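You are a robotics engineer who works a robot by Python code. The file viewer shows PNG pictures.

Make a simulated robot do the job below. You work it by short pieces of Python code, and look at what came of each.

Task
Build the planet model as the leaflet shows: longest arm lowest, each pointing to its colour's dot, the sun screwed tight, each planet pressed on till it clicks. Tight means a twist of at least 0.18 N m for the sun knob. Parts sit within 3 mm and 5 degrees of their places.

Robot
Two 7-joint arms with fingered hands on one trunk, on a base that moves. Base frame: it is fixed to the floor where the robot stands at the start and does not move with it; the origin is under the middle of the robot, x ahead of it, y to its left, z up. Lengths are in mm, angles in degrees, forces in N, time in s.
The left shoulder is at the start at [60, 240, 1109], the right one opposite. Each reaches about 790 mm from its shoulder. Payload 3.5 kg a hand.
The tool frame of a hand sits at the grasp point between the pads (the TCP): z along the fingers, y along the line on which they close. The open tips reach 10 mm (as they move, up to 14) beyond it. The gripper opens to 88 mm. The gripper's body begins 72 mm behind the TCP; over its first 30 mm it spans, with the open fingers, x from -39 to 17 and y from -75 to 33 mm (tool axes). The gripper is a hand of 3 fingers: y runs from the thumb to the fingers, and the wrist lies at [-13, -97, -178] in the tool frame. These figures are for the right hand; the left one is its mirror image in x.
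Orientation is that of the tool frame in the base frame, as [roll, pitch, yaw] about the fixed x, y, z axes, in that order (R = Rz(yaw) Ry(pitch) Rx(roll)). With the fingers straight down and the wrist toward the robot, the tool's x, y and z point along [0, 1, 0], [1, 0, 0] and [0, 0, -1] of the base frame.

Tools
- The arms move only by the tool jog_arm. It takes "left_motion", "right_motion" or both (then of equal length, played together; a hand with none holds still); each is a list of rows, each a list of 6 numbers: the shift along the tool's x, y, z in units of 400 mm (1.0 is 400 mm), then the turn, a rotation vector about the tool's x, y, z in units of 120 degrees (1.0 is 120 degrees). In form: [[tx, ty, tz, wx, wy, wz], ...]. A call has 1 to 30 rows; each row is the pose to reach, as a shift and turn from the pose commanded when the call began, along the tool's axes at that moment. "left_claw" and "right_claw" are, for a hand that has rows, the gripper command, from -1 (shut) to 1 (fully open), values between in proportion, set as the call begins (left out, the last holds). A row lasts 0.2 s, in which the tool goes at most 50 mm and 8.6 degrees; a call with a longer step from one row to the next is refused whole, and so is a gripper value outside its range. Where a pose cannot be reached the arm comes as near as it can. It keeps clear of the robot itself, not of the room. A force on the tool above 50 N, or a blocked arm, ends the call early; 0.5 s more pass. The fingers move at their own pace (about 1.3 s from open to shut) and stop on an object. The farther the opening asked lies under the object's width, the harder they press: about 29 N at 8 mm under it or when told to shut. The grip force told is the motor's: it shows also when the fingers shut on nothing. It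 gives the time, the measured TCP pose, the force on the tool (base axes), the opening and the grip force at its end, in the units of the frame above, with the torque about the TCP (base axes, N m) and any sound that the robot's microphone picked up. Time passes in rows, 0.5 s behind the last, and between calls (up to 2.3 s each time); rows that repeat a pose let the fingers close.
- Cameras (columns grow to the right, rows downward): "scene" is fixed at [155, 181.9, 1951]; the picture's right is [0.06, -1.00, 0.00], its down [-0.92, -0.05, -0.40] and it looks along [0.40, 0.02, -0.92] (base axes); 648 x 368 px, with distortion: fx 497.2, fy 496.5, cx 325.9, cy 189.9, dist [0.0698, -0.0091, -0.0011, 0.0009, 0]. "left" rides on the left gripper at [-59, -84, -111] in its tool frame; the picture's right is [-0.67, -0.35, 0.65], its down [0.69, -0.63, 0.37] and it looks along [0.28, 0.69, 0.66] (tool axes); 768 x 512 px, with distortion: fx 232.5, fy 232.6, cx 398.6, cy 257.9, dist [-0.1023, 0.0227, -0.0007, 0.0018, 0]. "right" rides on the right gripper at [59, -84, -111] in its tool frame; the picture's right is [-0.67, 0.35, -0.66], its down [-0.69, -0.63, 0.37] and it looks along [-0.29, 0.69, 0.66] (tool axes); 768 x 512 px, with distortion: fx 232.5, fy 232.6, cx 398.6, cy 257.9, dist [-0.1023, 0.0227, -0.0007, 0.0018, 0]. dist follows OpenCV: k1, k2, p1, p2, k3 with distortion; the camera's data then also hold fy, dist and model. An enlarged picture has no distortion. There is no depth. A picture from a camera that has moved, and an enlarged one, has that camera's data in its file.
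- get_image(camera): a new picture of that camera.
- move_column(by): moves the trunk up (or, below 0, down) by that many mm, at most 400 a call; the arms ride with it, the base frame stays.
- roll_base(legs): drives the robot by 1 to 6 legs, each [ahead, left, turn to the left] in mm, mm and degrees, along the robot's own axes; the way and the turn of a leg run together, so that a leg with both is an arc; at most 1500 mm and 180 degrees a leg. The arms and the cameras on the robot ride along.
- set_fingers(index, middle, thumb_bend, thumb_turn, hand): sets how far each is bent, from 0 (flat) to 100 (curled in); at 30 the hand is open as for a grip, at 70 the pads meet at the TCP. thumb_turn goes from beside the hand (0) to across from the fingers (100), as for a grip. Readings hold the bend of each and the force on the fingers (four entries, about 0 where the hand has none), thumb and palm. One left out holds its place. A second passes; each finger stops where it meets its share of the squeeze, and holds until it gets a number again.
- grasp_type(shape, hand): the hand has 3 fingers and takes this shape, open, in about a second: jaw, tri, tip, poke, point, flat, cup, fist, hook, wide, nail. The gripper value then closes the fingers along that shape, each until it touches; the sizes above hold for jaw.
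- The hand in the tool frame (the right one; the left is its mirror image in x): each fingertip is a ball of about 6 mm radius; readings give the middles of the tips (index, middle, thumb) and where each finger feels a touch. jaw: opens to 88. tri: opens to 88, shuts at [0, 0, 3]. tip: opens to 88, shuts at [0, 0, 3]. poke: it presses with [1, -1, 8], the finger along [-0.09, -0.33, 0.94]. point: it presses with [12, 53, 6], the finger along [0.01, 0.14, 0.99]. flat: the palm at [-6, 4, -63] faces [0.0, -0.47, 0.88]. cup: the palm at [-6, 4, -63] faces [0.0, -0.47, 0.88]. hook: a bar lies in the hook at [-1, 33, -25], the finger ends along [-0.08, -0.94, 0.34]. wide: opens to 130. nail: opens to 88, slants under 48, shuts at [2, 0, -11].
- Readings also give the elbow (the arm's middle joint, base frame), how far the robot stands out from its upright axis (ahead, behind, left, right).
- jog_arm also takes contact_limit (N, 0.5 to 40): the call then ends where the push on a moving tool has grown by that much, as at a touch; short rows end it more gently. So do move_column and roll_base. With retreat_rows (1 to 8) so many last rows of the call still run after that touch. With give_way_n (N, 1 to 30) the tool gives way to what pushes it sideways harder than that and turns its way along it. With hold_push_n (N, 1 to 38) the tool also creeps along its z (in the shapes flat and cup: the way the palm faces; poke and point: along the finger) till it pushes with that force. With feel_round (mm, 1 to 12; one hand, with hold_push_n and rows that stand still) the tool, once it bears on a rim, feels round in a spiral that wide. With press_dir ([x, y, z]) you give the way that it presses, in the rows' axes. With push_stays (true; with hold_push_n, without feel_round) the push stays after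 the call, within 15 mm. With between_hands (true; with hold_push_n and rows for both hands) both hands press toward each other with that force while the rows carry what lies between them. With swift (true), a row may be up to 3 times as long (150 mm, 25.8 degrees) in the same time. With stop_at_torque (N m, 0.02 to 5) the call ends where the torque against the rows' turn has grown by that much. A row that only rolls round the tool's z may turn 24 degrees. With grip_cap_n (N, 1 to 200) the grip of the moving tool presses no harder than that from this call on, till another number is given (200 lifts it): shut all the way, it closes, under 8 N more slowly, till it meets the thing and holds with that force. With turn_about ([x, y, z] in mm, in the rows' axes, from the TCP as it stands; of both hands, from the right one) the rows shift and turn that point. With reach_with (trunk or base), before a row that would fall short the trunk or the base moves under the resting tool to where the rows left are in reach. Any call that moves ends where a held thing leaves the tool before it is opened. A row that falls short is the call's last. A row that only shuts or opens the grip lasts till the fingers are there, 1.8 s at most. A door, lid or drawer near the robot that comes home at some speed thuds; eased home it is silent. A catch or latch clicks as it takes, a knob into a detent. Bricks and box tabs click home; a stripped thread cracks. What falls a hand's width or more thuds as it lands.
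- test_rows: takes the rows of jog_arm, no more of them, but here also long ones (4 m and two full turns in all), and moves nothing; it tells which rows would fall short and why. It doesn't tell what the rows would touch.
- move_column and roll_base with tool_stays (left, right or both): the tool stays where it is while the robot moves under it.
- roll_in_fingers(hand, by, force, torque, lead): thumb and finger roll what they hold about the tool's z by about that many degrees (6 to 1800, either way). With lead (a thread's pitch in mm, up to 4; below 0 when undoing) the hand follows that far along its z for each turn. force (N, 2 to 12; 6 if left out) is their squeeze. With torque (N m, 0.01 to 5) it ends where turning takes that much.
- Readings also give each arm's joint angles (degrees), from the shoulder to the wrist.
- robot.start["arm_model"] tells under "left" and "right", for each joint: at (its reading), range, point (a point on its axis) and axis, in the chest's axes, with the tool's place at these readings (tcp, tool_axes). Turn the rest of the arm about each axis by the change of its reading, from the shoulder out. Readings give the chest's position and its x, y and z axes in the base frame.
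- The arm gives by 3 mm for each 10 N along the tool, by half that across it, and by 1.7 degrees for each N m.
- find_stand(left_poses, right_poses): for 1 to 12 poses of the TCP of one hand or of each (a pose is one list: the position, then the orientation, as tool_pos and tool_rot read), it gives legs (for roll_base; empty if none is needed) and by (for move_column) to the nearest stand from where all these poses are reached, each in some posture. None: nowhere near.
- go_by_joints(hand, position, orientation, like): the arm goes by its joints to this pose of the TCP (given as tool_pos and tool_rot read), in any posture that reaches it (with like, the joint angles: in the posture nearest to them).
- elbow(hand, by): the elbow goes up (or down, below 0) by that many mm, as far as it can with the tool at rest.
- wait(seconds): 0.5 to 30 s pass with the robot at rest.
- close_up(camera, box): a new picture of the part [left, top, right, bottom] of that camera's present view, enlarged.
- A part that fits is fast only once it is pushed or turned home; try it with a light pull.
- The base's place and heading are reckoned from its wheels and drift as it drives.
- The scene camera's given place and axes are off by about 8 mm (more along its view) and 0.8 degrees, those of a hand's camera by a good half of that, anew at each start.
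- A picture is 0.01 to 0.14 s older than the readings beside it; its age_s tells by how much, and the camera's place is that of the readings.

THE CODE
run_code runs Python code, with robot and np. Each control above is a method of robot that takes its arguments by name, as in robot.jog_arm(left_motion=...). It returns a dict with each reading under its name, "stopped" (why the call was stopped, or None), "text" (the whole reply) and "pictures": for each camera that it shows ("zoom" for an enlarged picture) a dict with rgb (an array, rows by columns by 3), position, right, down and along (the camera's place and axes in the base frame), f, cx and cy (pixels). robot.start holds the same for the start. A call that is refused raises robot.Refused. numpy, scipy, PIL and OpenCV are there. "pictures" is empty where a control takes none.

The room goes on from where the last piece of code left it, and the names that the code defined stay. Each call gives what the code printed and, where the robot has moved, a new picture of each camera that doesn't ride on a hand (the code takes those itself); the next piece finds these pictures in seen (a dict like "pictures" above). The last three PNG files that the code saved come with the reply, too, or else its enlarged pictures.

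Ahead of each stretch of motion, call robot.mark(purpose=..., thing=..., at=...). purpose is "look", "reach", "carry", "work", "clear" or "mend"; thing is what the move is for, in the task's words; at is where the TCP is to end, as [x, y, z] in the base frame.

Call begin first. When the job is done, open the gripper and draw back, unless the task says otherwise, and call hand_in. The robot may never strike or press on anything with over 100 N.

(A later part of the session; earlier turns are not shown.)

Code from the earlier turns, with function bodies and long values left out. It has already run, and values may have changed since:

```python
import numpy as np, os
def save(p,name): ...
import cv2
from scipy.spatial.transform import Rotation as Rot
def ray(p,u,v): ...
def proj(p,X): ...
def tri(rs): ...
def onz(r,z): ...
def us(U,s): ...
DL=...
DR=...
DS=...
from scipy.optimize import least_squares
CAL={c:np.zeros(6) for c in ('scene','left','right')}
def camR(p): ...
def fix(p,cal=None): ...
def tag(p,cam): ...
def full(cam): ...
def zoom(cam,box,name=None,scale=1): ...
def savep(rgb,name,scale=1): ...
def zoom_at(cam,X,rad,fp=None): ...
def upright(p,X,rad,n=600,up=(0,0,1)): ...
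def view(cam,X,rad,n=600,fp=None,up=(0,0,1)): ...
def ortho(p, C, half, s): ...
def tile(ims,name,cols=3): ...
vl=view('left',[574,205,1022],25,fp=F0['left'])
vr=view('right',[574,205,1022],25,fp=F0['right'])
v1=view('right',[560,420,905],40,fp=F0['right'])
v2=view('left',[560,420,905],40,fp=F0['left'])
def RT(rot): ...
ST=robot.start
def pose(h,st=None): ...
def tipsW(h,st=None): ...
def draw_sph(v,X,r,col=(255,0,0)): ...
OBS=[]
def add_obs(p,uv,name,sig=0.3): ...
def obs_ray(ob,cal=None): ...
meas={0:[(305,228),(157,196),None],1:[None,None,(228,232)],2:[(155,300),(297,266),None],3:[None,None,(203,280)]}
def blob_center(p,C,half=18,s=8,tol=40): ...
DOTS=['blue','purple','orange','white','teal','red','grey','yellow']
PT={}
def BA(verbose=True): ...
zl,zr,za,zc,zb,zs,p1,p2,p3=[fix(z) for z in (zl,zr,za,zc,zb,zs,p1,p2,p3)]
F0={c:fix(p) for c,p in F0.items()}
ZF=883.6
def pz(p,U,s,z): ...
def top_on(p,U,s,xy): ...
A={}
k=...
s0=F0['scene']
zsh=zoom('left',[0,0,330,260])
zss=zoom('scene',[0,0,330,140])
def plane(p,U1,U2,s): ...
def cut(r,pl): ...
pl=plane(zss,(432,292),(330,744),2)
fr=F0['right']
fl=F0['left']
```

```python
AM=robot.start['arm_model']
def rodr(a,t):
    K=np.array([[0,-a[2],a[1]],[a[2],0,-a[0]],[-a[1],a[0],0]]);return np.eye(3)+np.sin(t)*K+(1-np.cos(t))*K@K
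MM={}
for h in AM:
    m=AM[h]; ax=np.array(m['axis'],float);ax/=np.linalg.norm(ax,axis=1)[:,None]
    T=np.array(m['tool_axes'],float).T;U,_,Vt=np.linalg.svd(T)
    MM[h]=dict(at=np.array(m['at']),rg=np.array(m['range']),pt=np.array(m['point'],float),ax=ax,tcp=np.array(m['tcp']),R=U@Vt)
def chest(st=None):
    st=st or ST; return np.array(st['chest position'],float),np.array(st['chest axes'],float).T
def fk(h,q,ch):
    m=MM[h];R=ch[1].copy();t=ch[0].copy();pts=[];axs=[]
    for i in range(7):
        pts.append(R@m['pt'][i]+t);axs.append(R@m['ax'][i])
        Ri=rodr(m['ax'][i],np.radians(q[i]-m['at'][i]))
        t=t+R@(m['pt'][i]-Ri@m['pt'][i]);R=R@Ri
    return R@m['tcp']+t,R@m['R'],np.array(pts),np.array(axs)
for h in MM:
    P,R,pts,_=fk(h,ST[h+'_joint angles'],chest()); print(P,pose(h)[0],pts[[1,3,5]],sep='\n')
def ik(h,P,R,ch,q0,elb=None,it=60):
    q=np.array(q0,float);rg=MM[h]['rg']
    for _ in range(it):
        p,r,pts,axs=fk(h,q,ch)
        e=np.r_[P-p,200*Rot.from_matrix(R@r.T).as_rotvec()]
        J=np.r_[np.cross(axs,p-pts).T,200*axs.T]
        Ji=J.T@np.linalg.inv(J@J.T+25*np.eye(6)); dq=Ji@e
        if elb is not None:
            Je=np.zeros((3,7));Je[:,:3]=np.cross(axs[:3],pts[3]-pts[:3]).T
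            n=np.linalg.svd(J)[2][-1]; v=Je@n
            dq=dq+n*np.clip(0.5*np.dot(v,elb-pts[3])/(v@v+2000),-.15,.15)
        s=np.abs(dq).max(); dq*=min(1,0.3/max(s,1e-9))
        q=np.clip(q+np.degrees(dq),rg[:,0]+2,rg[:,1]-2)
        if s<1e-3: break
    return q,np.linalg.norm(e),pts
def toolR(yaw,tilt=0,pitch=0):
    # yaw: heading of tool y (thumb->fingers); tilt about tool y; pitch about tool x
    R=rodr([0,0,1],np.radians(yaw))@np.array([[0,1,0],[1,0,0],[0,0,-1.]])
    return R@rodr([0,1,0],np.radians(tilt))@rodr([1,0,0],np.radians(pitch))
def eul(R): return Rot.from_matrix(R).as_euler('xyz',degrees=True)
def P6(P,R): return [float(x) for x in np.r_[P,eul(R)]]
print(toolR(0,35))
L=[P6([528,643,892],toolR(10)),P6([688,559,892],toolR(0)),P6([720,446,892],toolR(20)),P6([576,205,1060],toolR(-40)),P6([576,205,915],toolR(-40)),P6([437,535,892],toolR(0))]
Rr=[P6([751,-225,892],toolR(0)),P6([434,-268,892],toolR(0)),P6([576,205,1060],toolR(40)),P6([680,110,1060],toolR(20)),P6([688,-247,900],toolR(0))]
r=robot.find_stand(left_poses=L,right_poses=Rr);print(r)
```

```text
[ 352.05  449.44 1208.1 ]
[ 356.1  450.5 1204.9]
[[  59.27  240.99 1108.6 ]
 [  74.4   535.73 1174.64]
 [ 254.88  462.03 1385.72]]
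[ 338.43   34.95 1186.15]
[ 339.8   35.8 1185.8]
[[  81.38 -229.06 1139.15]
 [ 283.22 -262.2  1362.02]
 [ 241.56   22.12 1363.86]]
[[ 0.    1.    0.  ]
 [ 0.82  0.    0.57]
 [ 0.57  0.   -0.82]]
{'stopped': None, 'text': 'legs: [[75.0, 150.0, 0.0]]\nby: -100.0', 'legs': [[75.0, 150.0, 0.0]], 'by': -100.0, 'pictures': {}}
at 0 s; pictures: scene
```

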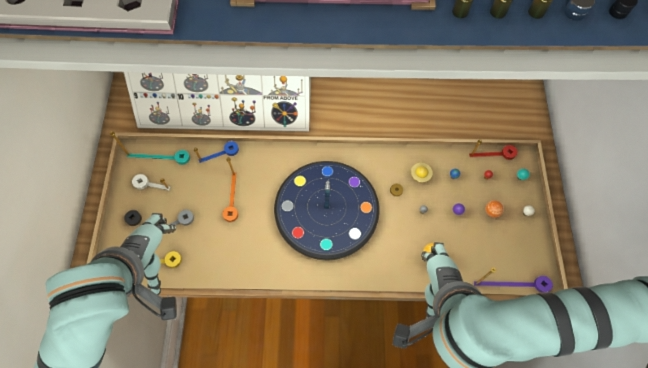

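```python
HS=np.array([[-13,-97,-178,58],[-13,-75,-149,50],[-13,-58,-126,43],[-8,-35,-96,28],[-5,-12,-82,22],[-4,8,-72,20],
 [10,28,-55,11],[-14,28,-55,11],[8,38,-25,9],[-12,30,-30,10],[3,-32,-65,16],[2,-38,-40,12],[1,-33,-18,9],[59,-84,-111,25],[35,-72,-118,14],[0,28,3,7],[0,-28,3,7]],float)
def hs(h,P,R):
    S=HS[:,:3]*([-1,1,1] if h=='left' else 1); return P+S@R.T,HS[:,3]
def env(X,r):
    X=np.atleast_2d(X)
    l=(758+0.044*(X[:,0]-350))-X[:,1]; rt=X[:,1]-(-356+0.044*(X[:,0]-405))
    desk=np.hypot(np.maximum(0,(367-0.044*(X[:,1]-205))-X[:,0]),np.maximum(0,X[:,2]-902))
    sh=np.hypot(np.maximum(0,(535-0.044*(X[:,1]-450))-X[:,0]),np.maximum(0,1385-X[:,2]))
    return np.stack([l,rt,desk,sh],1)-np.asarray(r).reshape(-1,1)
def armclear(pts):
    X=np.r_[np.linspace(pts[1],pts[3],4),np.linspace(pts[3],pts[5],5)]
    return env(X,np.full(len(X),60)).min()
def TR(h,yaw,tilt): return toolR(yaw,tilt if h=='right' else -tilt)
print(hs('right',np.zeros(3),TR('right',0,30))[0][[0,13]],hs('left',np.zeros(3),TR('left',0,30))[0][[0,13]])
def sweep(h,P,R,ch,seeds=None):
    # all postures along the self motion
    P=np.array(P,float);rg=MM[h]['rg'];out=[];rng=np.random.default_rng(0)
    W=hs(h,P,R)[0][0];S=fk(h,MM[h]['at'],ch)[2][1];u=W-S;d=np.linalg.norm(u);u/=d
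    if d>600: return out
    a=np.cross(u,[0,0,1]);a/=np.linalg.norm(a);a*=(-1 if h=='left' else 1);b=np.cross(a,u);b*=np.sign(b[2])
    rad=np.sqrt(max(295**2-d*d/4,400))
    for sw in range(-100,101,20):
        E=(S+W)/2+rad*(np.cos(np.radians(sw))*a+np.sin(np.radians(sw))*b)
        got=[]
        for k in range(6):
            sg=1 if h=='left' else -1
            q0=[30+0.8*sw+20,40,0,80,rng.uniform(-150,150),(-1)**k*80,rng.uniform(-150,150)]
            q,e,pts=ik(h,P,R,ch,q0,E,40)
            if e<1 and np.linalg.norm(pts[3]-E)<50 and np.sign(q[5]) not in got:
                got.append(np.sign(q[5]));out.append((sw,q,pts[3],armclear(pts),np.min(np.r_[q-rg[:,0],rg[:,1]-q])))
            if len(got)==2:break
    return out
def stand(bx,by,dz):
    c=chest(robot.start);return (c[0]+[bx,by,dz],c[1])
import time;t=time.time()
ch=stand(90,180,80)
def show(h,P,yaw,tilt,ch,nm=''):
    R=TR(h,yaw,tilt);X,r=hs(h,np.array(P,float),R)
    print(nm,h,P,yaw,'hand-wall',env(X,r)[:,:2].min().round())
    for sw,q,E,c,m in sweep(h,P,R,ch):
        if c>0: print('   ',sw,q.round(),E.round(),round(c),round(m))
show('left',[528,643,893],95,30,ch,'spacer')
show('left',[576,205,917],20,30,ch,'spacer pl')
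show('right',[434,-268,893],140,30,ch,'purple')
show('right',[576,205,928],5,30,ch,'purple pl')
print(time.time()-t)
```

```text
[[ -97.   -100.26  147.65]
 [ -84.     -4.4   125.63]] [[-97.   100.26 147.65]
 [-84.     4.4  125.63]]
spacer left [528, 643, 893] 95 hand-wall 76.0
    -100 [  20.   -4.   33.  122.  118.  102. -145.] [227. 408. 893.] 9 19
    -100 [  20.   -4.   33.  122.    1. -102.   98.] [227. 408. 893.] 9 19
    -80 [  12.   11.   21.  122.   15. -113.  119.] [195. 486. 894.] 15 22
    -80 [  12.   11.   21.  122.  121.  113. -135.] [196. 485. 894.] 15 22
    -60 [   8.   27.   11.  122.  127.  120. -122.] [177. 562. 920.] 30 22
    -60 [   8.   27.   11.  122.   30. -120.  140.] [177. 562. 920.] 30 22
    -40 [   6.   44.    1.  121.  137.  123. -106.] [174. 630. 969.] 52 23
    -40 [   6.   44.    1.  121.   43. -123.  160.] [174. 630. 969.] 52 12
    -20 [  8.  61. -11. 122. 151. 120. -86.] [ 187.  680. 1034.] 11 13
    40 [  88.   89. -118.  123.   59.  -90. -150.] [ 302.  687. 1246.] 9 21
spacer pl left [576, 205, 917] 20 hand-wall 438.0
    -100 [  20.  -13.  -16.  118.  134.  101. -166.] [224. 337. 904.] 26 6
    -100 [  20.  -13.  -16.  118.   16. -101.   77.] [224. 337. 904.] 26 10
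    -80 [  26.    2.  -25.  119.   26. -105.   96.] [262. 409. 902.] 5 25
    -80 [  26.    2.  -25.  119.  140.  105. -151.] [261. 408. 902.] 5 21
    -40 [  44.   30.  -47.  120.   42. -104.  130.] [354. 521. 974.] 12 24
    -40 [  44.   30.  -47.  120.  157.  104. -115.] [355. 521. 975.] 13 7
    -20 [ 58.  39. -62. 120.  47. -99. 145.] [ 398.  547. 1039.] 77 24
    0 [ 74.  45. -80. 121.  48. -91. 159.] [ 434.  548. 1115.] 103 13
purple right [434, -268, 893] 140 hand-wall 8.0
    40 [  90.   77. -117.   85.  -91.  110.   26.] [ 359. -294. 1229.] 4 30
    40 [  90.   77. -117.   85.  160. -110.  -83.] [ 359. -294. 1229.] 4 4
    60 [ 105.   68. -144.   84.  -71.   97.   23.] [ 392. -258. 1264.] 35 3
purple pl right [576, 205, 928] 5 hand-wall 391.0
    -100 [  27.  -15.  -10.  112.   36. -104.   57.] [256.  37. 917.] 20 8
    -80 [  32.    1.  -21.  112.   45. -100.   73.] [293. -39. 915.] 3 24
    -60 [ 40.  17. -33. 112.  50. -93.  87.] [ 335. -107.  943.] 1 32
    -40 [ 50.  30. -46. 113.  52. -83. 101.] [ 379. -156.  996.] 34 31
    -20 [ 63.  40. -63. 114.  51. -72. 113.] [ 416. -181. 1064.] 102 30
    0 [ 80.  45. -82. 114.  48. -61. 128.] [ 445. -179. 1141.] 114 30
    20 [  97.   45. -102.  114.   40.  -51.  145.] [ 462. -153. 1215.] 114 27
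    40 [ 113.   39. -120.  113.   29.  -44.  166.] [ 466. -106. 1278.] 82 6
7.4214911460876465
at 0 s; pictures: none, as the robot has not moved
```

```python
for U in ((0,465),(120,400),(190,378),(255,380),(283,490)):
    r=ray(fr,*U);print(U,[onz(r,z) for z in (1200,1100,1000,880)])
for U in ((160,370),(245,440)):
    r=ray(fr,*U);print('base',U,[onz(r,z) for z in (300,200,100)])
for U in ((680,358),(767,312)):
    r=ray(fl,*U);print('baseL',U,[onz(r,z) for z in (300,200,100)])
va=view('right',[430,-270,890],60,650,fp=fr); vb=view('scene',[430,-270,890],60,650,fp=s0,up=(1,0,0))
tile([va,vb],'a.png')
vc=view('scene',[750,-235,890],70,650,fp=s0,up=(1,0,0)); vd=view('scene',[710,470,890],70,650,fp=s0,up=(1,0,0))
tile([vc,vd],'b.png')
ve=view('right',[720,446,890],60,650,fp=fr); vf=view('left',[720,446,890],60,650,fp=fl)
tile([ve,vf],'c.png')
```

```text
(0, 465) [array([ 230.06,  105.93, 1200.  ]), array([ 205.22,  118.74, 1100.  ]), array([ 180.38,  131.55, 1000.  ]), array([150.57, 146.92, 880.  ])]
(120, 400) [array([ 241.78,  101.52, 1200.  ]), array([ 228.67,  109.91, 1100.  ]), array([ 215.57,  118.3 , 1000.  ]), array([199.84, 128.36, 880.  ])]
(190, 378) [array([ 252.92,   92.43, 1200.  ]), array([ 250.97,   91.71, 1100.  ]), array([ 249.02,   90.99, 1000.  ]), array([246.67,  90.13, 880.  ])]
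(255, 380) [array([ 262.26,   75.66, 1200.  ]), array([ 269.65,   58.15, 1100.  ]), array([ 277.05,   40.64, 1000.  ]), array([285.92,  19.63, 880.  ])]
(283, 490) [array([ 239.6 ,   45.91, 1200.  ]), array([ 224.31,   -1.37, 1100.  ]), array([ 209.03,  -48.66, 1000.  ]), array([ 190.68, -105.4 ,  880.  ])]
base (160, 370) [array([213.98, 165.15, 300.  ]), array([209.89, 172.35, 200.  ]), array([205.8 , 179.56, 100.  ])]
base (245, 440) [array([ 170.99, -174.  ,  300.  ]), array([ 162.61, -200.72,  200.  ]), array([ 154.22, -227.44,  100.  ])]
baseL (680, 358) [array([222.9 , 222.83, 300.  ]), array([218.14, 206.24, 200.  ]), array([213.39, 189.66, 100.  ])]
baseL (767, 312) [array([231.56,  17.66, 300.  ]), array([227.66, -19.17, 200.  ]), array([223.76, -56.01, 100.  ])]
at 0 s; pictures: a.png, b.png, c.png
```

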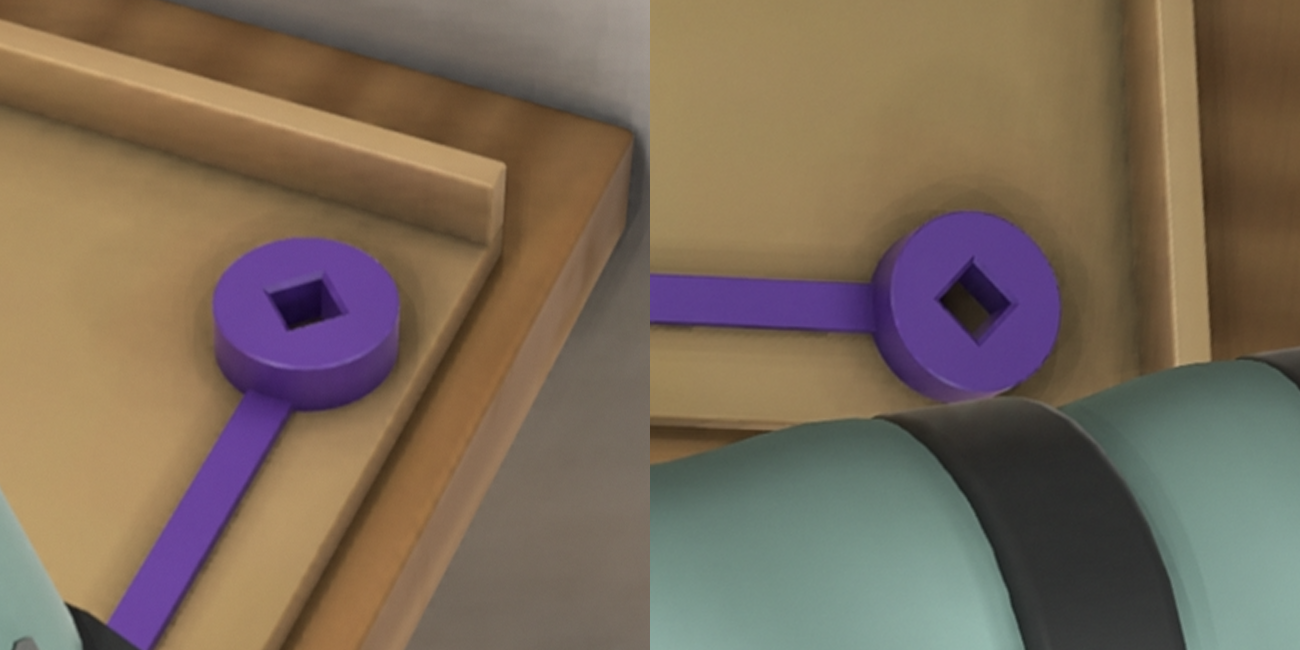

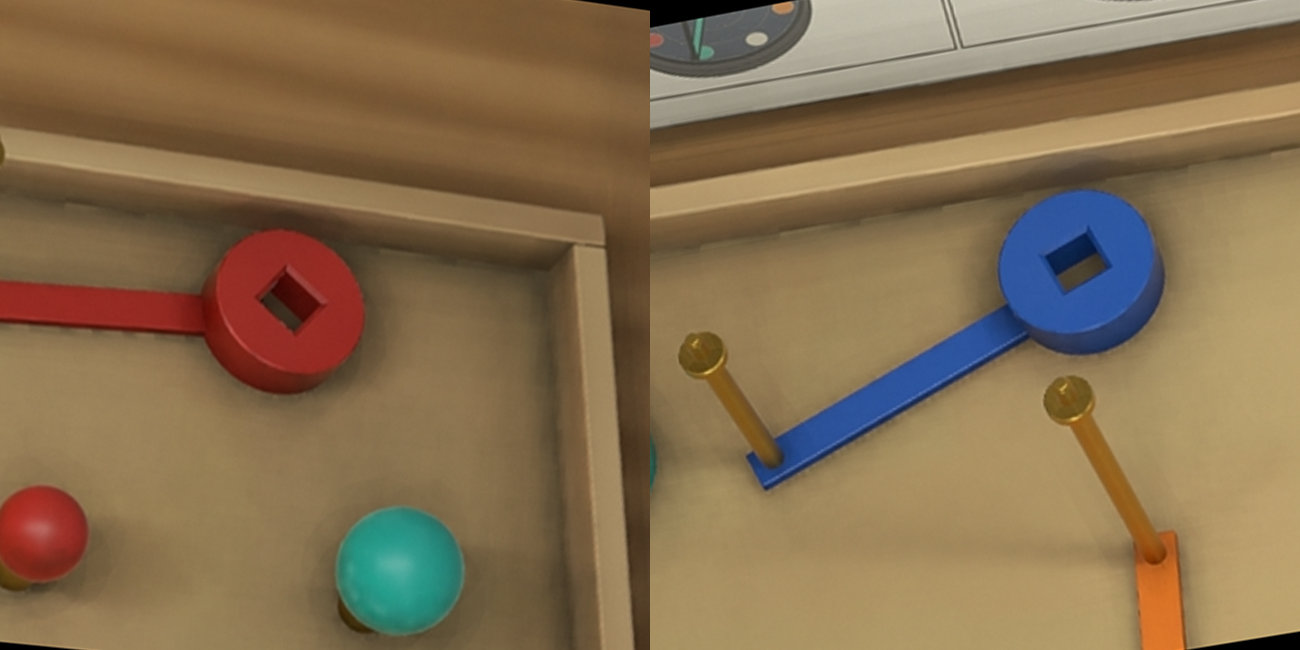

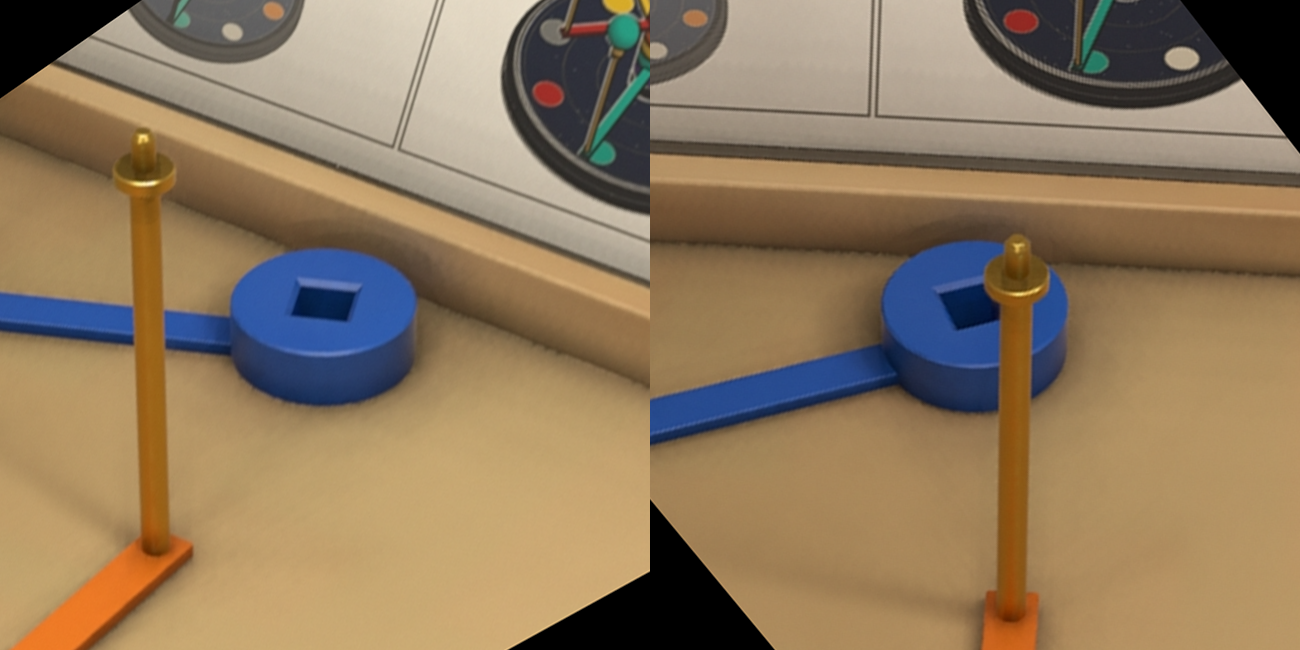

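```python
HS[0,3]=48;HS[1,3]=45;HS[2,3]=42
ch=stand(110,190,100)
def show(h,P,yaw,tilt,ch,nm=''):
    R=TR(h,yaw,tilt);X,r=hs(h,np.array(P,float),R)
    S=sweep(h,P,R,ch)
    print(nm,h,yaw,'hand-wall',env(X,r)[:,:2].min().round())
    for sg in(1,-1):
        print('    J6',sg,' '.join(f"{sw}:c{c:.0f}/m{m:.0f}/{q[4]:.0f},{q[6]:.0f}" for sw,q,E,c,m in S if np.sign(q[5])==sg and c>0))
PL=[('spacer','left',[528,643,893],95,30),('','left',[576,205,917],20,30),
('purple','right',[434,-268,893],175,30),('','right',[576,205,928],40,30),('','right',[576,205,1060],40,30),
('teal','left',[688,559,893],10,30),('','left',[576,205,940],102,30),('','left',[576,205,1060],102,30),
('yellow','left',[437,535,893],40,30),('','left',[576,205,952],-12,30),
('orange','left',[550,425,893],55,30),('','left',[576,205,964],-36,30),
('red','right',[751,-225,893],-52,20),('','right',[576,205,976],-10,20),
('blue','left',[720,446,893],68,10),('','left',[576,205,988],-46,10),
('white','left',[618,645,893],20,0),('grey','left',[536,525,893],20,0),('','left',[576,205,1060],-10,0),
('pl','right',[688,-247,903],-10,0),('','right',[680,111,1060],30,0),('','right',[653,291,1060],30,0),('','right',[448,199,1060],30,0)]
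for nm,h,P,y,t in PL: show(h,P,y,t,ch,nm)
```

```text
spacer left 95 hand-wall 76.0
    J6 1 -100:c17/m16/120,-142 -80:c24/m20/122,-131 -60:c38/m20/127,-118 -40:c57/m20/136,-102 -20:c5/m17/147,-84
    J6 -1 -100:c17/m16/-0,98 -80:c24/m20/12,119 -60:c38/m20/25,140 -40:c57/m12/38,160
 left 20 hand-wall 448.0
    J6 1 -100:c33/m11/134,-161 -80:c11/m25/139,-146 -40:c24/m11/153,-112 -20:c87/m2/162,-93
    J6 -1 -100:c33/m11/13,78 -80:c11/m25/22,97 -40:c24/m24/38,133 -20:c87/m23/43,149 0:c103/m8/46,164 40:c65/m5/45,-167
purple right 175 hand-wall 55.0
    J6 1 40:c12/m27/-114,19
    J6 -1 40:c12/m27/133,-93 60:c51/m2/136,-106
 right 40 hand-wall 367.0
    J6 1 -60:c10/m2/-152,170 -20:c110/m11/-123,-161 0:c107/m24/-112,-148 40:c81/m29/-126,-96 60:c39/m9/94,48
    J6 -1 -100:c17/m10/71,33 -80:c2/m26/77,39 -60:c11/m42/81,43 -40:c56/m42/84,45 -20:c110/m42/86,47 0:c107/m41/86,50 20:c114/m41/85,53 40:c80/m28/45,95
 right 40 hand-wall 367.0
    J6 1 -20:c104/m15/-118,-157 0:c95/m23/-103,-149 20:c74/m25/-85,-147 60:c32/m9/54,98
    J6 -1 -100:c32/m9/96,71 -80:c31/m26/95,67 -60:c59/m36/96,65 -40:c113/m36/97,63 -20:c105/m35/99,60 0:c95/m34/102,56 20:c74/m34/109,47 40:c41/m20/144,13
teal left 10 hand-wall 79.0
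    J6 1 -60:c34/m2/-149,170 -20:c21/m5/-119,-167 0:c2/m14/-104,-158 20:c1/m17/-86,-155 40:c17/m6/-28,166 60:c49/m12/71,74
    J6 -1 -80:c8/m46/69,30 -60:c34/m58/76,35 -40:c55/m60/82,38 -20:c21/m60/87,40 0:c2/m59/93,40 20:c1/m59/103,35 40:c14/m24/140,2
 left 102 hand-wall 393.0
    J6 1 20:c126/m3/-161,-30 40:c81/m31/-129,-12 60:c64/m22/-103,-4 80:c89/m9/-79,-3
    J6 -1 80:c89/m9/147,-138
 left 102 hand-wall 393.0
    J6 1 40:c26/m33/-129,-24 60:c46/m29/-102,-15 80:c71/m16/-78,-15 100:c95/m3/-54,-22
    J6 -1 80:c71/m10/154,-142
yellow left 40 hand-wall 158.0
    J6 1 
    J6 -1 -40:c88/m2/43,79 -20:c42/m2/34,98
 left -12 hand-wall 393.0
    J6 1 -100:c17/m8/156,158 0:c103/m6/-158,-100
    J6 -1 -100:c16/m11/51,53 -80:c4/m26/57,66 -40:c40/m25/60,86 -20:c107/m25/58,97 0:c103/m24/52,110 20:c118/m24/41,128 40:c51/m16/23,156
orange left 55 hand-wall 284.0
    J6 1 -100:c43/m12/130,-150 -80:c38/m12/131,-136 -60:c39/m12/134,-121 -40:c52/m11/139,-105 -20:c35/m11/146,-86 0:c26/m10/153,-67 20:c46/m4/160,-46
    J6 -1 -100:c43/m12/6,86 -80:c38/m12/14,108 -60:c39/m12/24,129 -40:c51/m11/33,149 -20:c35/m4/40,168 40:c79/m10/47,-145
 left -36 hand-wall 376.0
    J6 1 -20:c112/m13/-127,-159 0:c102/m26/-116,-146 20:c115/m34/-109,-133 40:c53/m30/-121,-101
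    J6 -1 -100:c0/m13/78,45 -60:c10/m36/84,51 -40:c56/m36/86,53 -20:c112/m35/86,54 0:c102/m34/86,56 20:c113/m34/84,59 40:c52/m29/60,84
red right -52 hand-wall 63.0
    J6 1 -80:c19/m10/154,-158 20:c25/m16/-148,-78 60:c82/m6/-139,-43
    J6 -1 -100:c19/m31/10,55 -80:c19/m42/22,71 -60:c41/m56/34,85 -40:c63/m67/44,98 -20:c31/m63/51,109 0:c19/m53/56,119 20:c25/m44/59,128 40:c47/m30/59,139 60:c83/m6/56,152
 right -10 hand-wall 455.0
    J6 1 -60:c11/m19/141,-153 -40:c67/m6/158,-130 40:c34/m8/-156,-48 60:c38/m11/-153,-27 80:c68/m5/-157,-1
    J6 -1 -100:c44/m4/20,76 -80:c8/m20/38,98 -60:c11/m26/52,118 -40:c67/m25/60,132 -20:c140/m24/65,143 0:c155/m21/66,151 20:c80/m12/65,160 40:c34/m3/61,169
blue left 68 hand-wall 282.0
    J6 1 -100:c13/m18/104,-151 -80:c13/m27/114,-145 -60:c31/m36/126,-136 -40:c66/m21/143,-123 20:c104/m6/-158,-74 40:c96/m24/-140,-61 60:c55/m12/-122,-50
    J6 -1 -100:c13/m18/-5,100 -80:c13/m30/15,116 -60:c31/m38/35,133 -40:c65/m26/52,146 -20:c104/m16/65,156 0:c104/m10/74,162 20:c104/m7/81,165 40:c96/m6/87,166 60:c55/m6/94,166
 left -46 hand-wall 413.0
    J6 1 0:c124/m17/-130,-155 20:c83/m30/-123,-140
    J6 -1 -100:c7/m9/72,39 -80:c0/m25/79,46 -60:c26/m32/82,50 -40:c75/m31/83,53 -20:c135/m31/83,55 0:c124/m30/82,58 20:c83/m30/79,62 40:c39/m30/72,69 60:c21/m12/11,134
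white left 20 hand-wall 88.0
    J6 1 
    J6 -1 -80:c13/m42/44,33 -60:c34/m42/52,45 -40:c42/m43/57,56 -20:c1/m43/60,65
grey left 20 hand-wall 204.0
    J6 1 -100:c31/m15/136,137
    J6 -1 -100:c31/m15/31,32 -80:c34/m15/40,51 -60:c48/m15/47,68 -40:c54/m15/52,82 -20:c3/m15/53,95 40:c14/m14/40,137
 left -10 hand-wall 481.0
    J6 1 0:c100/m4/-160,-130
    J6 -1 -40:c100/m13/93,122 -20:c100/m25/91,120 0:c100/m24/89,120 20:c37/m24/88,121 40:c22/m24/85,122
pl right -10 hand-wall 54.0
    J6 1 -100:c12/m14/150,126
    J6 -1 -100:c12/m33/33,8 -80:c21/m45/45,22 -60:c45/m58/54,34 -40:c35/m58/62,43 -20:c1/m57/67,51 40:c12/m28/65,77 60:c44/m2/47,102
 right 30 hand-wall 351.0
    J6 1 -100:c63/m12/125,106 0:c87/m15/-130,-157 20:c55/m26/-117,-146
    J6 -1 -100:c63/m13/55,35 -80:c62/m28/70,49 -60:c87/m41/78,55 -40:c87/m44/83,59 -20:c87/m43/87,61 0:c87/m43/89,61 20:c55/m43/91,62 40:c28/m28/94,60 60:c10/m8/102,55
 right 30 hand-wall 442.0
    J6 1 -60:c87/m2/162,165 0:c87/m24/-140,-146 20:c47/m38/-124,-134 60:c20/m23/-90,-122
    J6 -1 -80:c87/m10/47,54 -60:c87/m24/62,65 -40:c87/m35/72,73 -20:c87/m44/79,77 0:c87/m50/85,79 20:c48/m51/90,80 40:c22/m39/96,79 60:c20/m23/105,74 80:c21/m8/129,56
 right 30 hand-wall 449.0
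    J6 1 0:c102/m3/-158,-124 20:c43/m3/-147,-105 80:c142/m4/-149,-39
    J6 -1 -40:c111/m2/114,138 -20:c169/m4/99,128 0:c104/m3/91,125 20:c43/m3/84,126 40:c60/m3/77,130 60:c107/m4/66,138 80:c142/m4/47,157
at 0 s; pictures: none, as the robot has not moved
```

```python
def brod(a,t):
    K=np.array([[0,-a[2],a[1]],[a[2],0,-a[0]],[-a[1],a[0],0]]);t=np.radians(t)[...,None,None]
    return np.eye(3)+np.sin(t)*K+(1-np.cos(t))*(K@K)
def fk4(h,Q):
    m=MM[h];n=len(Q);R=np.tile(np.eye(3),(n,1,1));t=np.zeros((n,3));pts=[];axs=[]
    for i in range(4):
        pts.append(R@m['pt'][i]+t);axs.append(R@m['ax'][i])
        Ri=brod(m['ax'][i],Q[:,i]-m['at'][i]); t=t+np.einsum('nij,nj->ni',R,m['pt'][i]-Ri@m['pt'][i]);R=R@Ri
    return R@m['pt'][5]+t,R,np.stack(pts,1),np.stack(axs,1)
def ang(a,u,v):
    u=u-(u@a)[...,None]*a;v=v-(v@a)[...,None]*a
    return np.degrees(np.arctan2(np.cross(u,v)@a,(u*v).sum(-1)))
wrap=lambda x:(x+180)%360-180
J3=np.arange(-144,61,6.)
def family(h,P,R,ch):
    m=MM[h];Pc=ch[1].T@(np.array(P,float)-ch[0]);Rc=ch[1].T@R;Rd=Rc@m['R'].T
    W=Pc+Rd@(m['pt'][5]-m['tcp'])
    Q=np.stack([25-0.55*np.minimum(J3,0),np.full(len(J3),30.),J3,np.full(len(J3),85.)],1)
    for _ in range(25):
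        w,R4,pts,axs=fk4(h,Q);e=W-w
        if np.abs(e).max()<0.1:break
        J=np.cross(axs,w[:,None]-pts)[:,[0,1,3]].transpose(0,2,1)
        dq=np.linalg.solve(J.transpose(0,2,1)@J+100*np.eye(3),(J.transpose(0,2,1)@e[...,None]))[...,0]
        dq*=np.minimum(1,0.4/np.maximum(np.abs(dq).max(1),1e-9))[:,None];Q[:,[0,1,3]]+=np.degrees(dq);Q[:,3]=np.clip(Q[:,3],3,170)
    ok=np.linalg.norm(e,axis=1)<1.5
    Rw=R4.transpose(0,2,1)@Rd;a5,a6,a7=m['ax'][4:];v=Rw@a7
    c=a5@a6;al=(c*(a6@a7)-v@a5)/(c*c-1);be=(c*(v@a5)-a6@a7)/(c*c-1);x=np.cross(a5,a6)
    g2=(1-al**2-be**2-2*al*be*c)/(x@x);ok&=g2>0;out={}
    E=pts[:,3]@ch[1].T+ch[0];S=pts[:,1]@ch[1].T+ch[0];Ww=W@ch[1].T+ch[0]
    cl=np.min([env(E,np.full(len(E),63)).min(1),env((E+Ww)/2,np.full(len(E),50)).min(1)],0)
    body=np.hypot(pts[:,3,0]*1.3,pts[:,3,1])-225
    for sg in(1,-1):
        z=al[:,None]*a5+be[:,None]*a6+sg*np.sqrt(np.maximum(g2,0))[:,None]*x
        t6=ang(a6,np.tile(a7,(len(z),1)),z);t5=ang(a5,z,v)
        R7=(brod(a5,t5)@brod(a6,t6)).transpose(0,2,1)@Rw;u=np.cross(a7,[1,0,0.]);t7=ang(a7,np.tile(u,(len(z),1)),R7@u)
        q=np.c_[Q,wrap(np.c_[t5,t6,t7]+m['at'][4:])]
        jm=np.minimum(q-m['rg'][:,0],m['rg'][:,1]-q).min(1)
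        sc=np.where(ok,np.min([jm,cl/2.5,np.abs(q[:,5])-10,body/2],0),-99)
        out[int(np.sign(np.median(q[:,5])))]=dict(q=q,sc=sc,E=E,cl=cl,jm=jm)
    return out
def bestpath(h,poses,ch,br):
    F=[family(h,P,R,ch).get(br) for P,R in poses]
    if any(f is None for f in F): return -99,None
    val=F[0]['sc'].copy();sm=np.zeros(len(J3));bp=[]
    for a,b in zip(F[:-1],F[1:]):
        d=np.abs(b['q'][:,None]-a['q'][None]).max(2)
        V=np.where(d<32,np.minimum(val[None],b['sc'][:,None]),-99);Sm=sm[None]-d+0.3*np.minimum(b['sc'],30)[:,None]
        j=(V+0.01*Sm).argmax(1);i=np.arange(len(j));val=V[i,j];sm=Sm[i,j];bp.append(j)
    k=(val+0.01*sm).argmax();ks=[k]
    for j in bp[::-1]: ks.append(j[ks[-1]])
    ks=ks[::-1];return val[k],[(f['q'][i],f['E'][i],f['sc'][i]) for f,i in zip(F,ks)]
def taskposes(h,P1,y1,dy,t,z2,P2=(576,205)):
    P1=np.array(P1,float);a=P1+[0,0,100];b=np.r_[P2,1065];ps=[(P1,TR(h,y1,t)),(P1+[0,0,50],TR(h,y1,t))]
    for s in np.linspace(0,1,8): ps.append((a+(b-a)*s+[0,0,60*np.sin(np.pi*s)],TR(h,y1+dy*s,t)))
    ps+=[(np.r_[P2,(1065+z2)/2],TR(h,y1+dy,t)),(np.r_[P2,z2],TR(h,y1+dy,t))];return ps
TK=dict(spacer=('left',[528,643,893],[90],-110,30,917),purple=('right',[434,-268,893],[145,160,175,190],-135,30,928),teal=('left',[688,559,893],[-15,0,15],92,28,940),
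 yellow=('left',[437,535,893],[10,30,55],-52,28,952),orange=('left',[550,425,893],[45,60],-91,28,964),red=('right',[751,-225,893],[-52],42,20,976),blue=('left',[720,446,893],[65],-114,10,988),white=('left',[618,645,893],[10],-34,0,1000),grey=('left',[536,525,893],[10],-28,0,1012))
t=time.time()
for st in [(bx,by,dz) for bx in(70,120) for by in (130,200) for dz in (50,150,230)]:
    ch=stand(*st);o=[]
    for k,(h,P,ys,dy,tl,z2) in TK.items():
        b=max((bestpath(h,taskposes(h,P,y,dy,tl,z2),ch,br)[0],y,br) for y in ys for br in(1,-1))
        o.append(f"{k[:3]} {b[0]:.0f}({b[1]},{b[2]})")
    print(st,' '.join(o))
print(time.time()-t)
```

```text
(70, 130, 50) spa 12(90,-1) pur -99(190,1) tea 6(15,1) yel 14(10,-1) ora 9(45,-1) red 14(-52,-1) blu 31(65,-1) whi 27(10,-1) gre 19(10,-1)
(70, 130, 150) spa 11(90,-1) pur -99(190,1) tea -3(0,-1) yel 16(10,-1) ora 13(45,-1) red 35(-52,-1) blu 35(65,-1) whi 25(10,-1) gre 17(10,-1)
(70, 130, 230) spa 15(90,-1) pur -99(190,1) tea -6(15,-1) yel 21(10,-1) ora 20(45,-1) red 39(-52,-1) blu 37(65,-1) whi 28(10,-1) gre 20(10,-1)
(70, 200, 50) spa -5(90,1) pur -99(190,1) tea 4(15,1) yel 4(10,-1) ora 7(45,-1) red 27(-52,-1) blu 21(65,-1) whi 13(10,-1) gre 12(10,-1)
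(70, 200, 150) spa 7(90,-1) pur -99(190,1) tea -1(15,1) yel 8(10,-1) ora 12(45,-1) red 29(-52,-1) blu 37(65,-1) whi 26(10,-1) gre 15(10,-1)
(70, 200, 230) spa 12(90,-1) pur -0(145,-1) tea -5(0,-1) yel 14(10,-1) ora 19(45,-1) red 27(-52,-1) blu 40(65,-1) whi 28(10,-1) gre 19(10,-1)
(120, 130, 50) spa -9(90,1) pur -99(190,1) tea 10(15,1) yel 3(10,-1) ora -1(45,-1) red 6(-52,-1) blu 18(65,-1) whi 16(10,-1) gre 9(10,-1)
(120, 130, 150) spa 2(90,-1) pur -25(145,-1) tea -2(-15,-1) yel 8(10,-1) ora 3(45,-1) red 24(-52,-1) blu 23(65,-1) whi 14(10,-1) gre 6(10,-1)
(120, 130, 230) spa 6(90,-1) pur -10(160,-1) tea -4(0,-1) yel 13(10,-1) ora 10(45,-1) red 28(-52,-1) blu 26(65,-1) whi 17(10,-1) gre 9(10,-1)
(120, 200, 50) spa -14(90,1) pur -99(190,1) tea -3(15,1) yel -15(30,-1) ora -3(45,-1) red 17(-52,-1) blu 18(65,1) whi 6(10,-1) gre 4(10,-1)
(120, 200, 150) spa -3(90,-1) pur -9(145,-1) tea -1(15,1) yel -1(10,-1) ora 2(45,-1) red 18(-52,-1) blu 25(65,-1) whi 15(10,-1) gre 4(10,-1)
(120, 200, 230) spa 3(90,-1) pur 1(160,-1) tea -0(-15,-1) yel 6(10,-1) ora 9(45,-1) red 23(-52,-1) blu 28(65,-1) whi 17(10,-1) gre 9(10,-1)
29.438324213027954
at 0 s; pictures: none, as the robot has not moved
```

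```python
for st in [(bx,by,dz) for bx in(0,40) for by in (130,180,230) for dz in (50,150,230)]:
    ch=stand(*st);o=[]
    for k,(h,P,ys,dy,tl,z2) in TK.items():
        b=max((bestpath(h,taskposes(h,P,y,dy,tl,z2),ch,br)[0],y,br) for y in ys for br in(1,-1))
        o.append(f"{k[:3]} {b[0]:.0f}({b[1]},{b[2]})")
    print(st,' '.join(o))
ch=stand(50,180,180)
for k,y in(('purple',160),('purple',180),('teal',-10)):
    h,P,ys,dy,tl,z2=TK[k]
    for br in(1,-1):
        print(k,y,br)
        for Pp,R in taskposes(h,P,y,dy,tl,z2)[::1]:
            f=family(h,Pp,R,ch)[br];g=np.where(f['sc']>3)[0];i=f['sc'].argmax()
            print('  ',Pp.round(),J3[g].astype(int).tolist()[::2],f['q'][i].round(),f['E'][i].round(),f['sc'][i].round())
```

```text
(0, 130, 50) spa 26(90,-1) pur -99(190,1) tea -7(15,-1) yel 26(10,-1) ora 24(45,-1) red 36(-52,-1) blu 44(65,-1) whi 38(10,-1) gre 32(10,-1)
(0, 130, 150) spa 25(90,-1) pur -99(190,1) tea -99(15,1) yel 29(10,-1) ora 28(45,-1) red -99(-52,1) blu 9(65,-1) whi 43(10,-1) gre 33(10,-1)
(0, 130, 230) spa 30(90,-1) pur -99(190,1) tea -99(15,1) yel 34(10,-1) ora 35(45,-1) red -99(-52,1) blu -99(65,1) whi 26(10,-1) gre 36(10,-1)
(0, 180, 50) spa 18(90,-1) pur -99(190,1) tea 6(15,1) yel 18(10,-1) ora 23(45,-1) red 33(-52,-1) blu 43(65,-1) whi 29(10,-1) gre 25(10,-1)
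(0, 180, 150) spa 23(90,-1) pur -99(190,1) tea -11(15,-1) yel 22(10,-1) ora 27(45,-1) red -99(-52,1) blu -99(65,1) whi 43(10,-1) gre 31(10,-1)
(0, 180, 230) spa 27(90,-1) pur -99(190,1) tea -99(15,1) yel 29(10,-1) ora 34(45,-1) red -99(-52,1) blu -99(65,1) whi 44(10,-1) gre 35(10,-1)
(0, 230, 50) spa 10(90,-1) pur -99(190,1) tea 7(15,1) yel 12(10,-1) ora 21(45,-1) red 9(-52,1) blu 39(65,-1) whi 20(10,-1) gre 20(10,-1)
(0, 230, 150) spa 22(90,-1) pur -99(190,1) tea -6(0,-1) yel 17(10,-1) ora 28(60,-1) red -99(-52,1) blu -99(65,1) whi 39(10,-1) gre 31(10,-1)
(0, 230, 230) spa 26(90,-1) pur -99(190,1) tea -99(15,1) yel 24(10,-1) ora 34(45,-1) red -99(-52,1) blu -99(65,1) whi 42(10,-1) gre 35(10,-1)
(40, 130, 50) spa 17(90,-1) pur -99(190,1) tea -1(15,1) yel 19(10,-1) ora 15(45,-1) red 23(-52,-1) blu 39(65,-1) whi 33(10,-1) gre 25(10,-1)
(40, 130, 150) spa 17(90,-1) pur -99(190,1) tea -3(0,-1) yel 21(10,-1) ora 19(45,-1) red 42(-52,-1) blu 43(65,-1) whi 32(10,-1) gre 23(10,-1)
(40, 130, 230) spa 21(90,-1) pur -99(190,1) tea -99(15,1) yel 27(10,-1) ora 26(45,-1) red -99(-52,1) blu 21(65,-1) whi 35(10,-1) gre 26(10,-1)
(40, 180, 50) spa 11(90,-1) pur -99(190,1) tea 11(15,1) yel 12(10,-1) ora 14(45,-1) red 32(-52,-1) blu 33(65,-1) whi 23(10,-1) gre 22(10,-1)
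(40, 180, 150) spa 14(90,-1) pur -99(190,1) tea -6(15,1) yel 15(10,-1) ora 18(45,-1) red 38(-52,-1) blu 44(65,-1) whi 33(10,-1) gre 22(10,-1)
(40, 180, 230) spa 19(90,-1) pur -99(190,1) tea -16(15,-1) yel 21(10,-1) ora 25(45,-1) red -99(-52,1) blu 18(65,-1) whi 36(10,-1) gre 26(10,-1)
(40, 230, 50) spa -2(90,-1) pur -99(190,1) tea 2(15,1) yel 5(10,-1) ora 14(45,-1) red 32(-52,-1) blu 29(65,-1) whi 13(10,-1) gre 12(10,-1)
(40, 230, 150) spa 13(90,-1) pur -99(190,1) tea -1(-15,-1) yel 10(10,-1) ora 19(60,-1) red 27(-52,-1) blu 41(65,-1) whi 34(10,-1) gre 22(10,-1)
(40, 230, 230) spa 18(90,-1) pur -99(190,1) tea -9(0,-1) yel 17(10,-1) ora 26(45,-1) red -99(-52,1) blu -99(65,1) whi 36(10,-1) gre 26(10,-1)
purple 160 1
   [ 434. -268.  893.] [-138, -126, -114, -102, -90, -78, -66, 60] [  81.   57. -120.   68.  -95.  102.   15.] [ 373. -237. 1258.] 23.0
Traceback (most recent call last):
  File "code17", line 14, in <module>
    f=family(h,Pp,R,ch)[br];g=np.where(f['sc']>3)[0];i=f['sc'].argmax()
      ~~~~~~~~~~~~~~~~~^^^^
KeyError: 1
at 0 s; pictures: none, as the robot has not moved
```

```python
import inspect
def family(h,P,R,ch):
    m=MM[h];Pc=ch[1].T@(np.array(P,float)-ch[0]);Rc=ch[1].T@R;Rd=Rc@m['R'].T
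    W=Pc+Rd@(m['pt'][5]-m['tcp'])
    Q=np.stack([25-0.55*np.minimum(J3,0),np.full(len(J3),30.),J3,np.full(len(J3),85.)],1)
    for _ in range(25):
        w,R4,pts,axs=fk4(h,Q);e=W-w
        if np.abs(e).max()<0.1:break
        J=np.cross(axs,w[:,None]-pts)[:,[0,1,3]].transpose(0,2,1)
        dq=np.linalg.solve(J.transpose(0,2,1)@J+100*np.eye(3),(J.transpose(0,2,1)@e[...,None]))[...,0]
        dq*=np.minimum(1,0.4/np.maximum(np.abs(dq).max(1),1e-9))[:,None];Q[:,[0,1,3]]+=np.degrees(dq);Q[:,3]=np.clip(Q[:,3],3,170)
    ok=np.linalg.norm(e,axis=1)<1.5
    Rw=R4.transpose(0,2,1)@Rd;a5,a6,a7=m['ax'][4:];v=Rw@a7
    c=a5@a6;al=(c*(a6@a7)-v@a5)/(c*c-1);be=(c*(v@a5)-a6@a7)/(c*c-1);x=np.cross(a5,a6)
    g2=(1-al**2-be**2-2*al*be*c)/(x@x);ok&=g2>0;out={}
    E=pts[:,3]@ch[1].T+ch[0];S=pts[:,1]@ch[1].T+ch[0];Ww=W@ch[1].T+ch[0]
    cl=np.min([env(E,np.full(len(E),63)).min(1),env((E+Ww)/2,np.full(len(E),50)).min(1)],0)
    body=np.hypot(pts[:,3,0]*1.3,pts[:,3,1])-225
    s0_=np.sign(a7@x)*np.sign(m['at'][5])
    for sg in(1,-1):
        z=al[:,None]*a5+be[:,None]*a6+sg*np.sqrt(np.maximum(g2,0))[:,None]*x
        t6=ang(a6,np.tile(a7,(len(z),1)),z);t5=ang(a5,z,v)
        R7=(brod(a5,t5)@brod(a6,t6)).transpose(0,2,1)@Rw;u=np.cross(a7,[1,0,0.]);t7=ang(a7,np.tile(u,(len(z),1)),R7@u)
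        q=np.c_[Q,wrap(np.c_[t5,t6,t7]+m['at'][4:])]
        jm=np.minimum(q-m['rg'][:,0],m['rg'][:,1]-q).min(1)
        sc=np.where(ok,np.min([jm,cl/2.5,np.abs(q[:,5])-10,body/2],0),-99)
        out[int(sg*s0_)]=dict(q=q,sc=sc,E=E,cl=cl,jm=jm)
    return out
def detail(h,ps,ch,brs=(1,-1)):
    for br in brs:
        v,path=bestpath(h,ps,ch,br);print('branch',br,round(v))
        for (Pp,R),(q,E,s) in zip(ps,path):
            f=family(h,Pp,R,ch)[br];g=J3[f['sc']>3].astype(int)
            print('  ',np.round(Pp),(g.min(),g.max()) if len(g) else None,q.round(),E.round(),round(s))
def via(h,W,t,n=3):
    W=np.array(W,float);ps=[]
    for a,b in zip(W[:-1],W[1:]):
        for s in np.arange(n)/n: x=a+(b-a)*s;ps.append((x[:3],TR(h,x[3],t)))
    return ps+[(W[-1,:3],TR(h,W[-1,3],t))]
ch=stand(40,180,120)
detail('right',via('right',[[434,-268,893,165],[440,-240,950,160],[470,-60,965,80],[540,130,1060,40],[576,205,1060,30],[576,205,928,30]],30),ch)
```

```text
branch 1 4
   [ 434. -268.  893.] (np.int64(-138), np.int64(-66)) [  92.   62. -126.   78.  -96.  104.   13.] [ 363. -242. 1251.] 21
   [ 436. -259.  912.] (np.int64(-138), np.int64(-66)) [  95.   63. -126.   80.  -96.  107.   13.] [ 362. -243. 1264.] 21
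   [ 438. -249.  931.] (np.int64(-138), np.int64(-66)) [  98.   64. -126.   81.  -95.  109.   14.] [ 360. -243. 1276.] 21
   [ 440. -240.  950.] (np.int64(-138), np.int64(-72)) [ 100.   65. -126.   83.  -94.  112.   15.] [ 359. -243. 1287.] 21
   [ 450. -180.  955.] (np.int64(-138), np.int64(-54)) [  97.   63. -120.   75.  -78.  112.   33.] [ 365. -238. 1273.] 23
   [ 460. -120.  960.] (np.int64(-138), np.int64(-30)) [ 101.   63. -126.   77.  -50.   95.   56.] [ 365. -235. 1287.] 21
   [470. -60. 965.] (np.int64(-138), np.int64(0)) [ 106.   66. -132.   88.  -25.   69.   79.] [ 355. -241. 1310.] 15
   [493.   3. 997.] (np.int64(-138), np.int64(0)) [ 116.   61. -138.   95.   -7.   53.   90.] [ 363. -215. 1346.] 9
   [ 517.   67. 1028.] (np.int64(-138), np.int64(0)) [ 123.   57. -138.  100.    8.   37.  103.] [ 366. -188. 1373.] 9
   [ 540.  130. 1060.] (np.int64(-138), np.int64(18)) [ 130.   50. -138.  103.   28.   22.  111.] [ 370. -146. 1403.] 9
   [ 552.  155. 1060.] (np.int64(-138), np.int64(24)) [ 131.   45. -138.  101.   38.   19.  109.] [ 377. -121. 1405.] 9
   [ 564.  180. 1060.] (np.int64(-138), np.int64(18)) [ 131.   40. -138.   99.   48.   16.  107.] [ 383.  -95. 1406.] 6
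   [ 576.  205. 1060.] (np.int64(-138), np.int64(18)) [ 132.   35. -138.   95.   57.   14.  105.] [ 387.  -69. 1405.] 4
   [ 576.  205. 1016.] (np.int64(-138), np.int64(12)) [ 126.   33. -138.   94.   75.   14.   85.] [ 402.  -64. 1376.] 4
   [576. 205. 972.] (np.int64(-138), np.int64(-42)) [ 120.   30. -138.   91.   87.   15.   70.] [ 414.  -59. 1343.] 5
   [576. 205. 928.] (np.int64(-138), np.int64(-18)) [ 114.   27. -138.   87.   94.   17.   60.] [ 424.  -53. 1307.] 7
branch -1 -5
   [ 434. -268.  893.] (np.int64(-138), np.int64(-60)) [  68.   67.  -84.   78.  144. -133.  -80.] [ 321. -281. 1187.] 6
   [ 436. -259.  912.] (np.int64(-138), np.int64(-66)) [  70.   68.  -84.   80.  149. -136.  -75.] [ 322. -282. 1197.] 6
   [ 438. -249.  931.] (np.int64(-138), np.int64(-72)) [  72.   69.  -84.   82.  154. -139.  -70.] [ 323. -282. 1207.] 6
   [ 440. -240.  950.] (np.int64(-132), np.int64(-78)) [  75.   70.  -84.   83.  159. -142.  -66.] [ 325. -282. 1217.] 5
   [ 450. -180.  955.] None [  76.   66.  -84.   76.  169. -132.  -52.] [ 339. -268. 1214.] -5
   [ 460. -120.  960.] None [  66.   66.  -66.   78.  166. -119.  -34.] [ 323. -278. 1184.] -2
   [470. -60. 965.] (np.int64(-42), np.int64(0)) [  50.   63.  -42.   88.  149. -100.  -13.] [ 290. -289. 1137.] 3
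   [493.   3. 997.] (np.int64(-138), np.int64(6)) [  43.   46.  -18.   94.  133. -110.   16.] [ 295. -240. 1066.] 23
   [ 517.   67. 1028.] (np.int64(-138), np.int64(12)) [  47.   40.  -18.   99.  118. -102.   32.] [ 317. -211. 1060.] 34
   [ 540.  130. 1060.] (np.int64(-138), np.int64(18)) [ 57.  42. -30. 103. 104. -85.  49.] [ 349. -203. 1097.] 37
   [ 552.  155. 1060.] (np.int64(-138), np.int64(24)) [ 62.  41. -36. 101. 100. -79.  52.] [ 363. -193. 1112.] 41
   [ 564.  180. 1060.] (np.int64(-138), np.int64(18)) [ 66.  40. -42.  99.  95. -74.  57.] [ 377. -181. 1127.] 45
   [ 576.  205. 1060.] (np.int64(-138), np.int64(18)) [ 71.  39. -48.  96.  91. -69.  62.] [ 391. -165. 1143.] 48
   [ 576.  205. 1016.] (np.int64(-138), np.int64(12)) [ 66.  36. -48.  94.  86. -66.  58.] [ 380. -162. 1114.] 50
   [576. 205. 972.] (np.int64(-138), np.int64(12)) [ 61.  34. -48.  91.  82. -63.  53.] [ 368. -156. 1087.] 49
   [576. 205. 928.] (np.int64(-138), np.int64(12)) [ 57.  31. -48.  87.  79. -59.  47.] [ 355. -148. 1063.] 40
at 0 s; pictures: none, as the robot has not moved
```

```python
def do(fn,**k):
    global ST
    r=getattr(robot,fn)(**k); 
    if 'left_tool_pos' in r: ST=r
    if r.get('stopped'): print('STOPPED:',r['stopped'])
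    return r
def rep(h,st=None):
    s=st or ST
    print(h,'t',s['clock'],'pos',s[h+'_tool_pos'],'rot',s[h+'_tool_rot'],'F',s[h+'_force'],'T',s[h+'_torque'],'w',s[h+'_gripper_width'],'gf',s[h+'_finger_force'],'ff',s[h+'_finger forces'])
    print('   tips',s[h+'_fingertips'],'q',s[h+'_joint angles'],'elbow',s[h+'_elbow'],'chest',s['chest position'])
    ex={k:v for k,v in s.items() if k not in robot.start and k!='pictures'}
    if ex: print('   extra',ex)
robot.mark(purpose='reach',thing='black spacer',at=[528,643,893])
r=do('move_column',by=100)
r=do('grasp_type',shape='tip',hand='left')
print(r['text'])
fl1=full('left');savep(fl1['rgb'],'a.png')
```

```text
clock: 2.7
left_tool_pos: [355.2, 451.2, 1304.7]
left_tool_rot: [179.8, 0.3, 90.0]
left_force: [-0.6, 1.1, -0.4]
left_torque: [0.04, -0.02, -0.01]
left_gripper_width: 87.9
left_finger_force: 0.1
left_shape: tip
left_bend: [30.0, 92.0, 33.0, 97.0]
left_finger forces: [0.1, 0.1, 0.0, 0.0, 0.1, 0.0]
left_fingertips: [[-1.3, 49.2, 1.8], [6.2, -3.7, -38.5], [0.2, -49.7, 0.7]]
left_joint angles: [-5.5, 101.6, 54.0, 101.5, 139.0, -116.1, 58.5]
left_elbow: [53.6, 531.0, 1295.5]
right_tool_pos: [342.9, 35.9, 1284.4]
right_tool_rot: [-179.6, 0.2, 90.2]
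right_force: [0.1, -0.6, -0.4]
right_torque: [-0.04, 0.01, 0.0]
right_gripper_width: 87.7
right_finger_force: 0.2
right_shape: jaw
right_bend: [30.0, 30.0, 30.0, 97.0]
right_finger forces: [0.1, 0.1, 0.0, 0.0, 0.0, 0.0]
right_fingertips: [[4.3, 49.6, 2.1], [-8.8, 50.2, 3.1], [-0.9, -50.2, 1.0]]
right_joint angles: [143.3, 43.3, -84.3, 109.5, -107.0, 100.8, -115.3]
right_elbow: [230.4, -263.7, 1484.8]
trunk travel left (down, up): [-293.0, 162.0]
robot x, y, heading: [-0.6, -3.3, 0.3]
stands out: [412.0, 230.0, 598.0, 317.0]
chest position: [-6.4, 1.2, 1217.1]
chest axes: [[0.9973, -0.0001, -0.073], [0.0, 1.0, -0.0017], [0.073, 0.0017, 0.9973]]
at 3 s; pictures: scene, a.png
```

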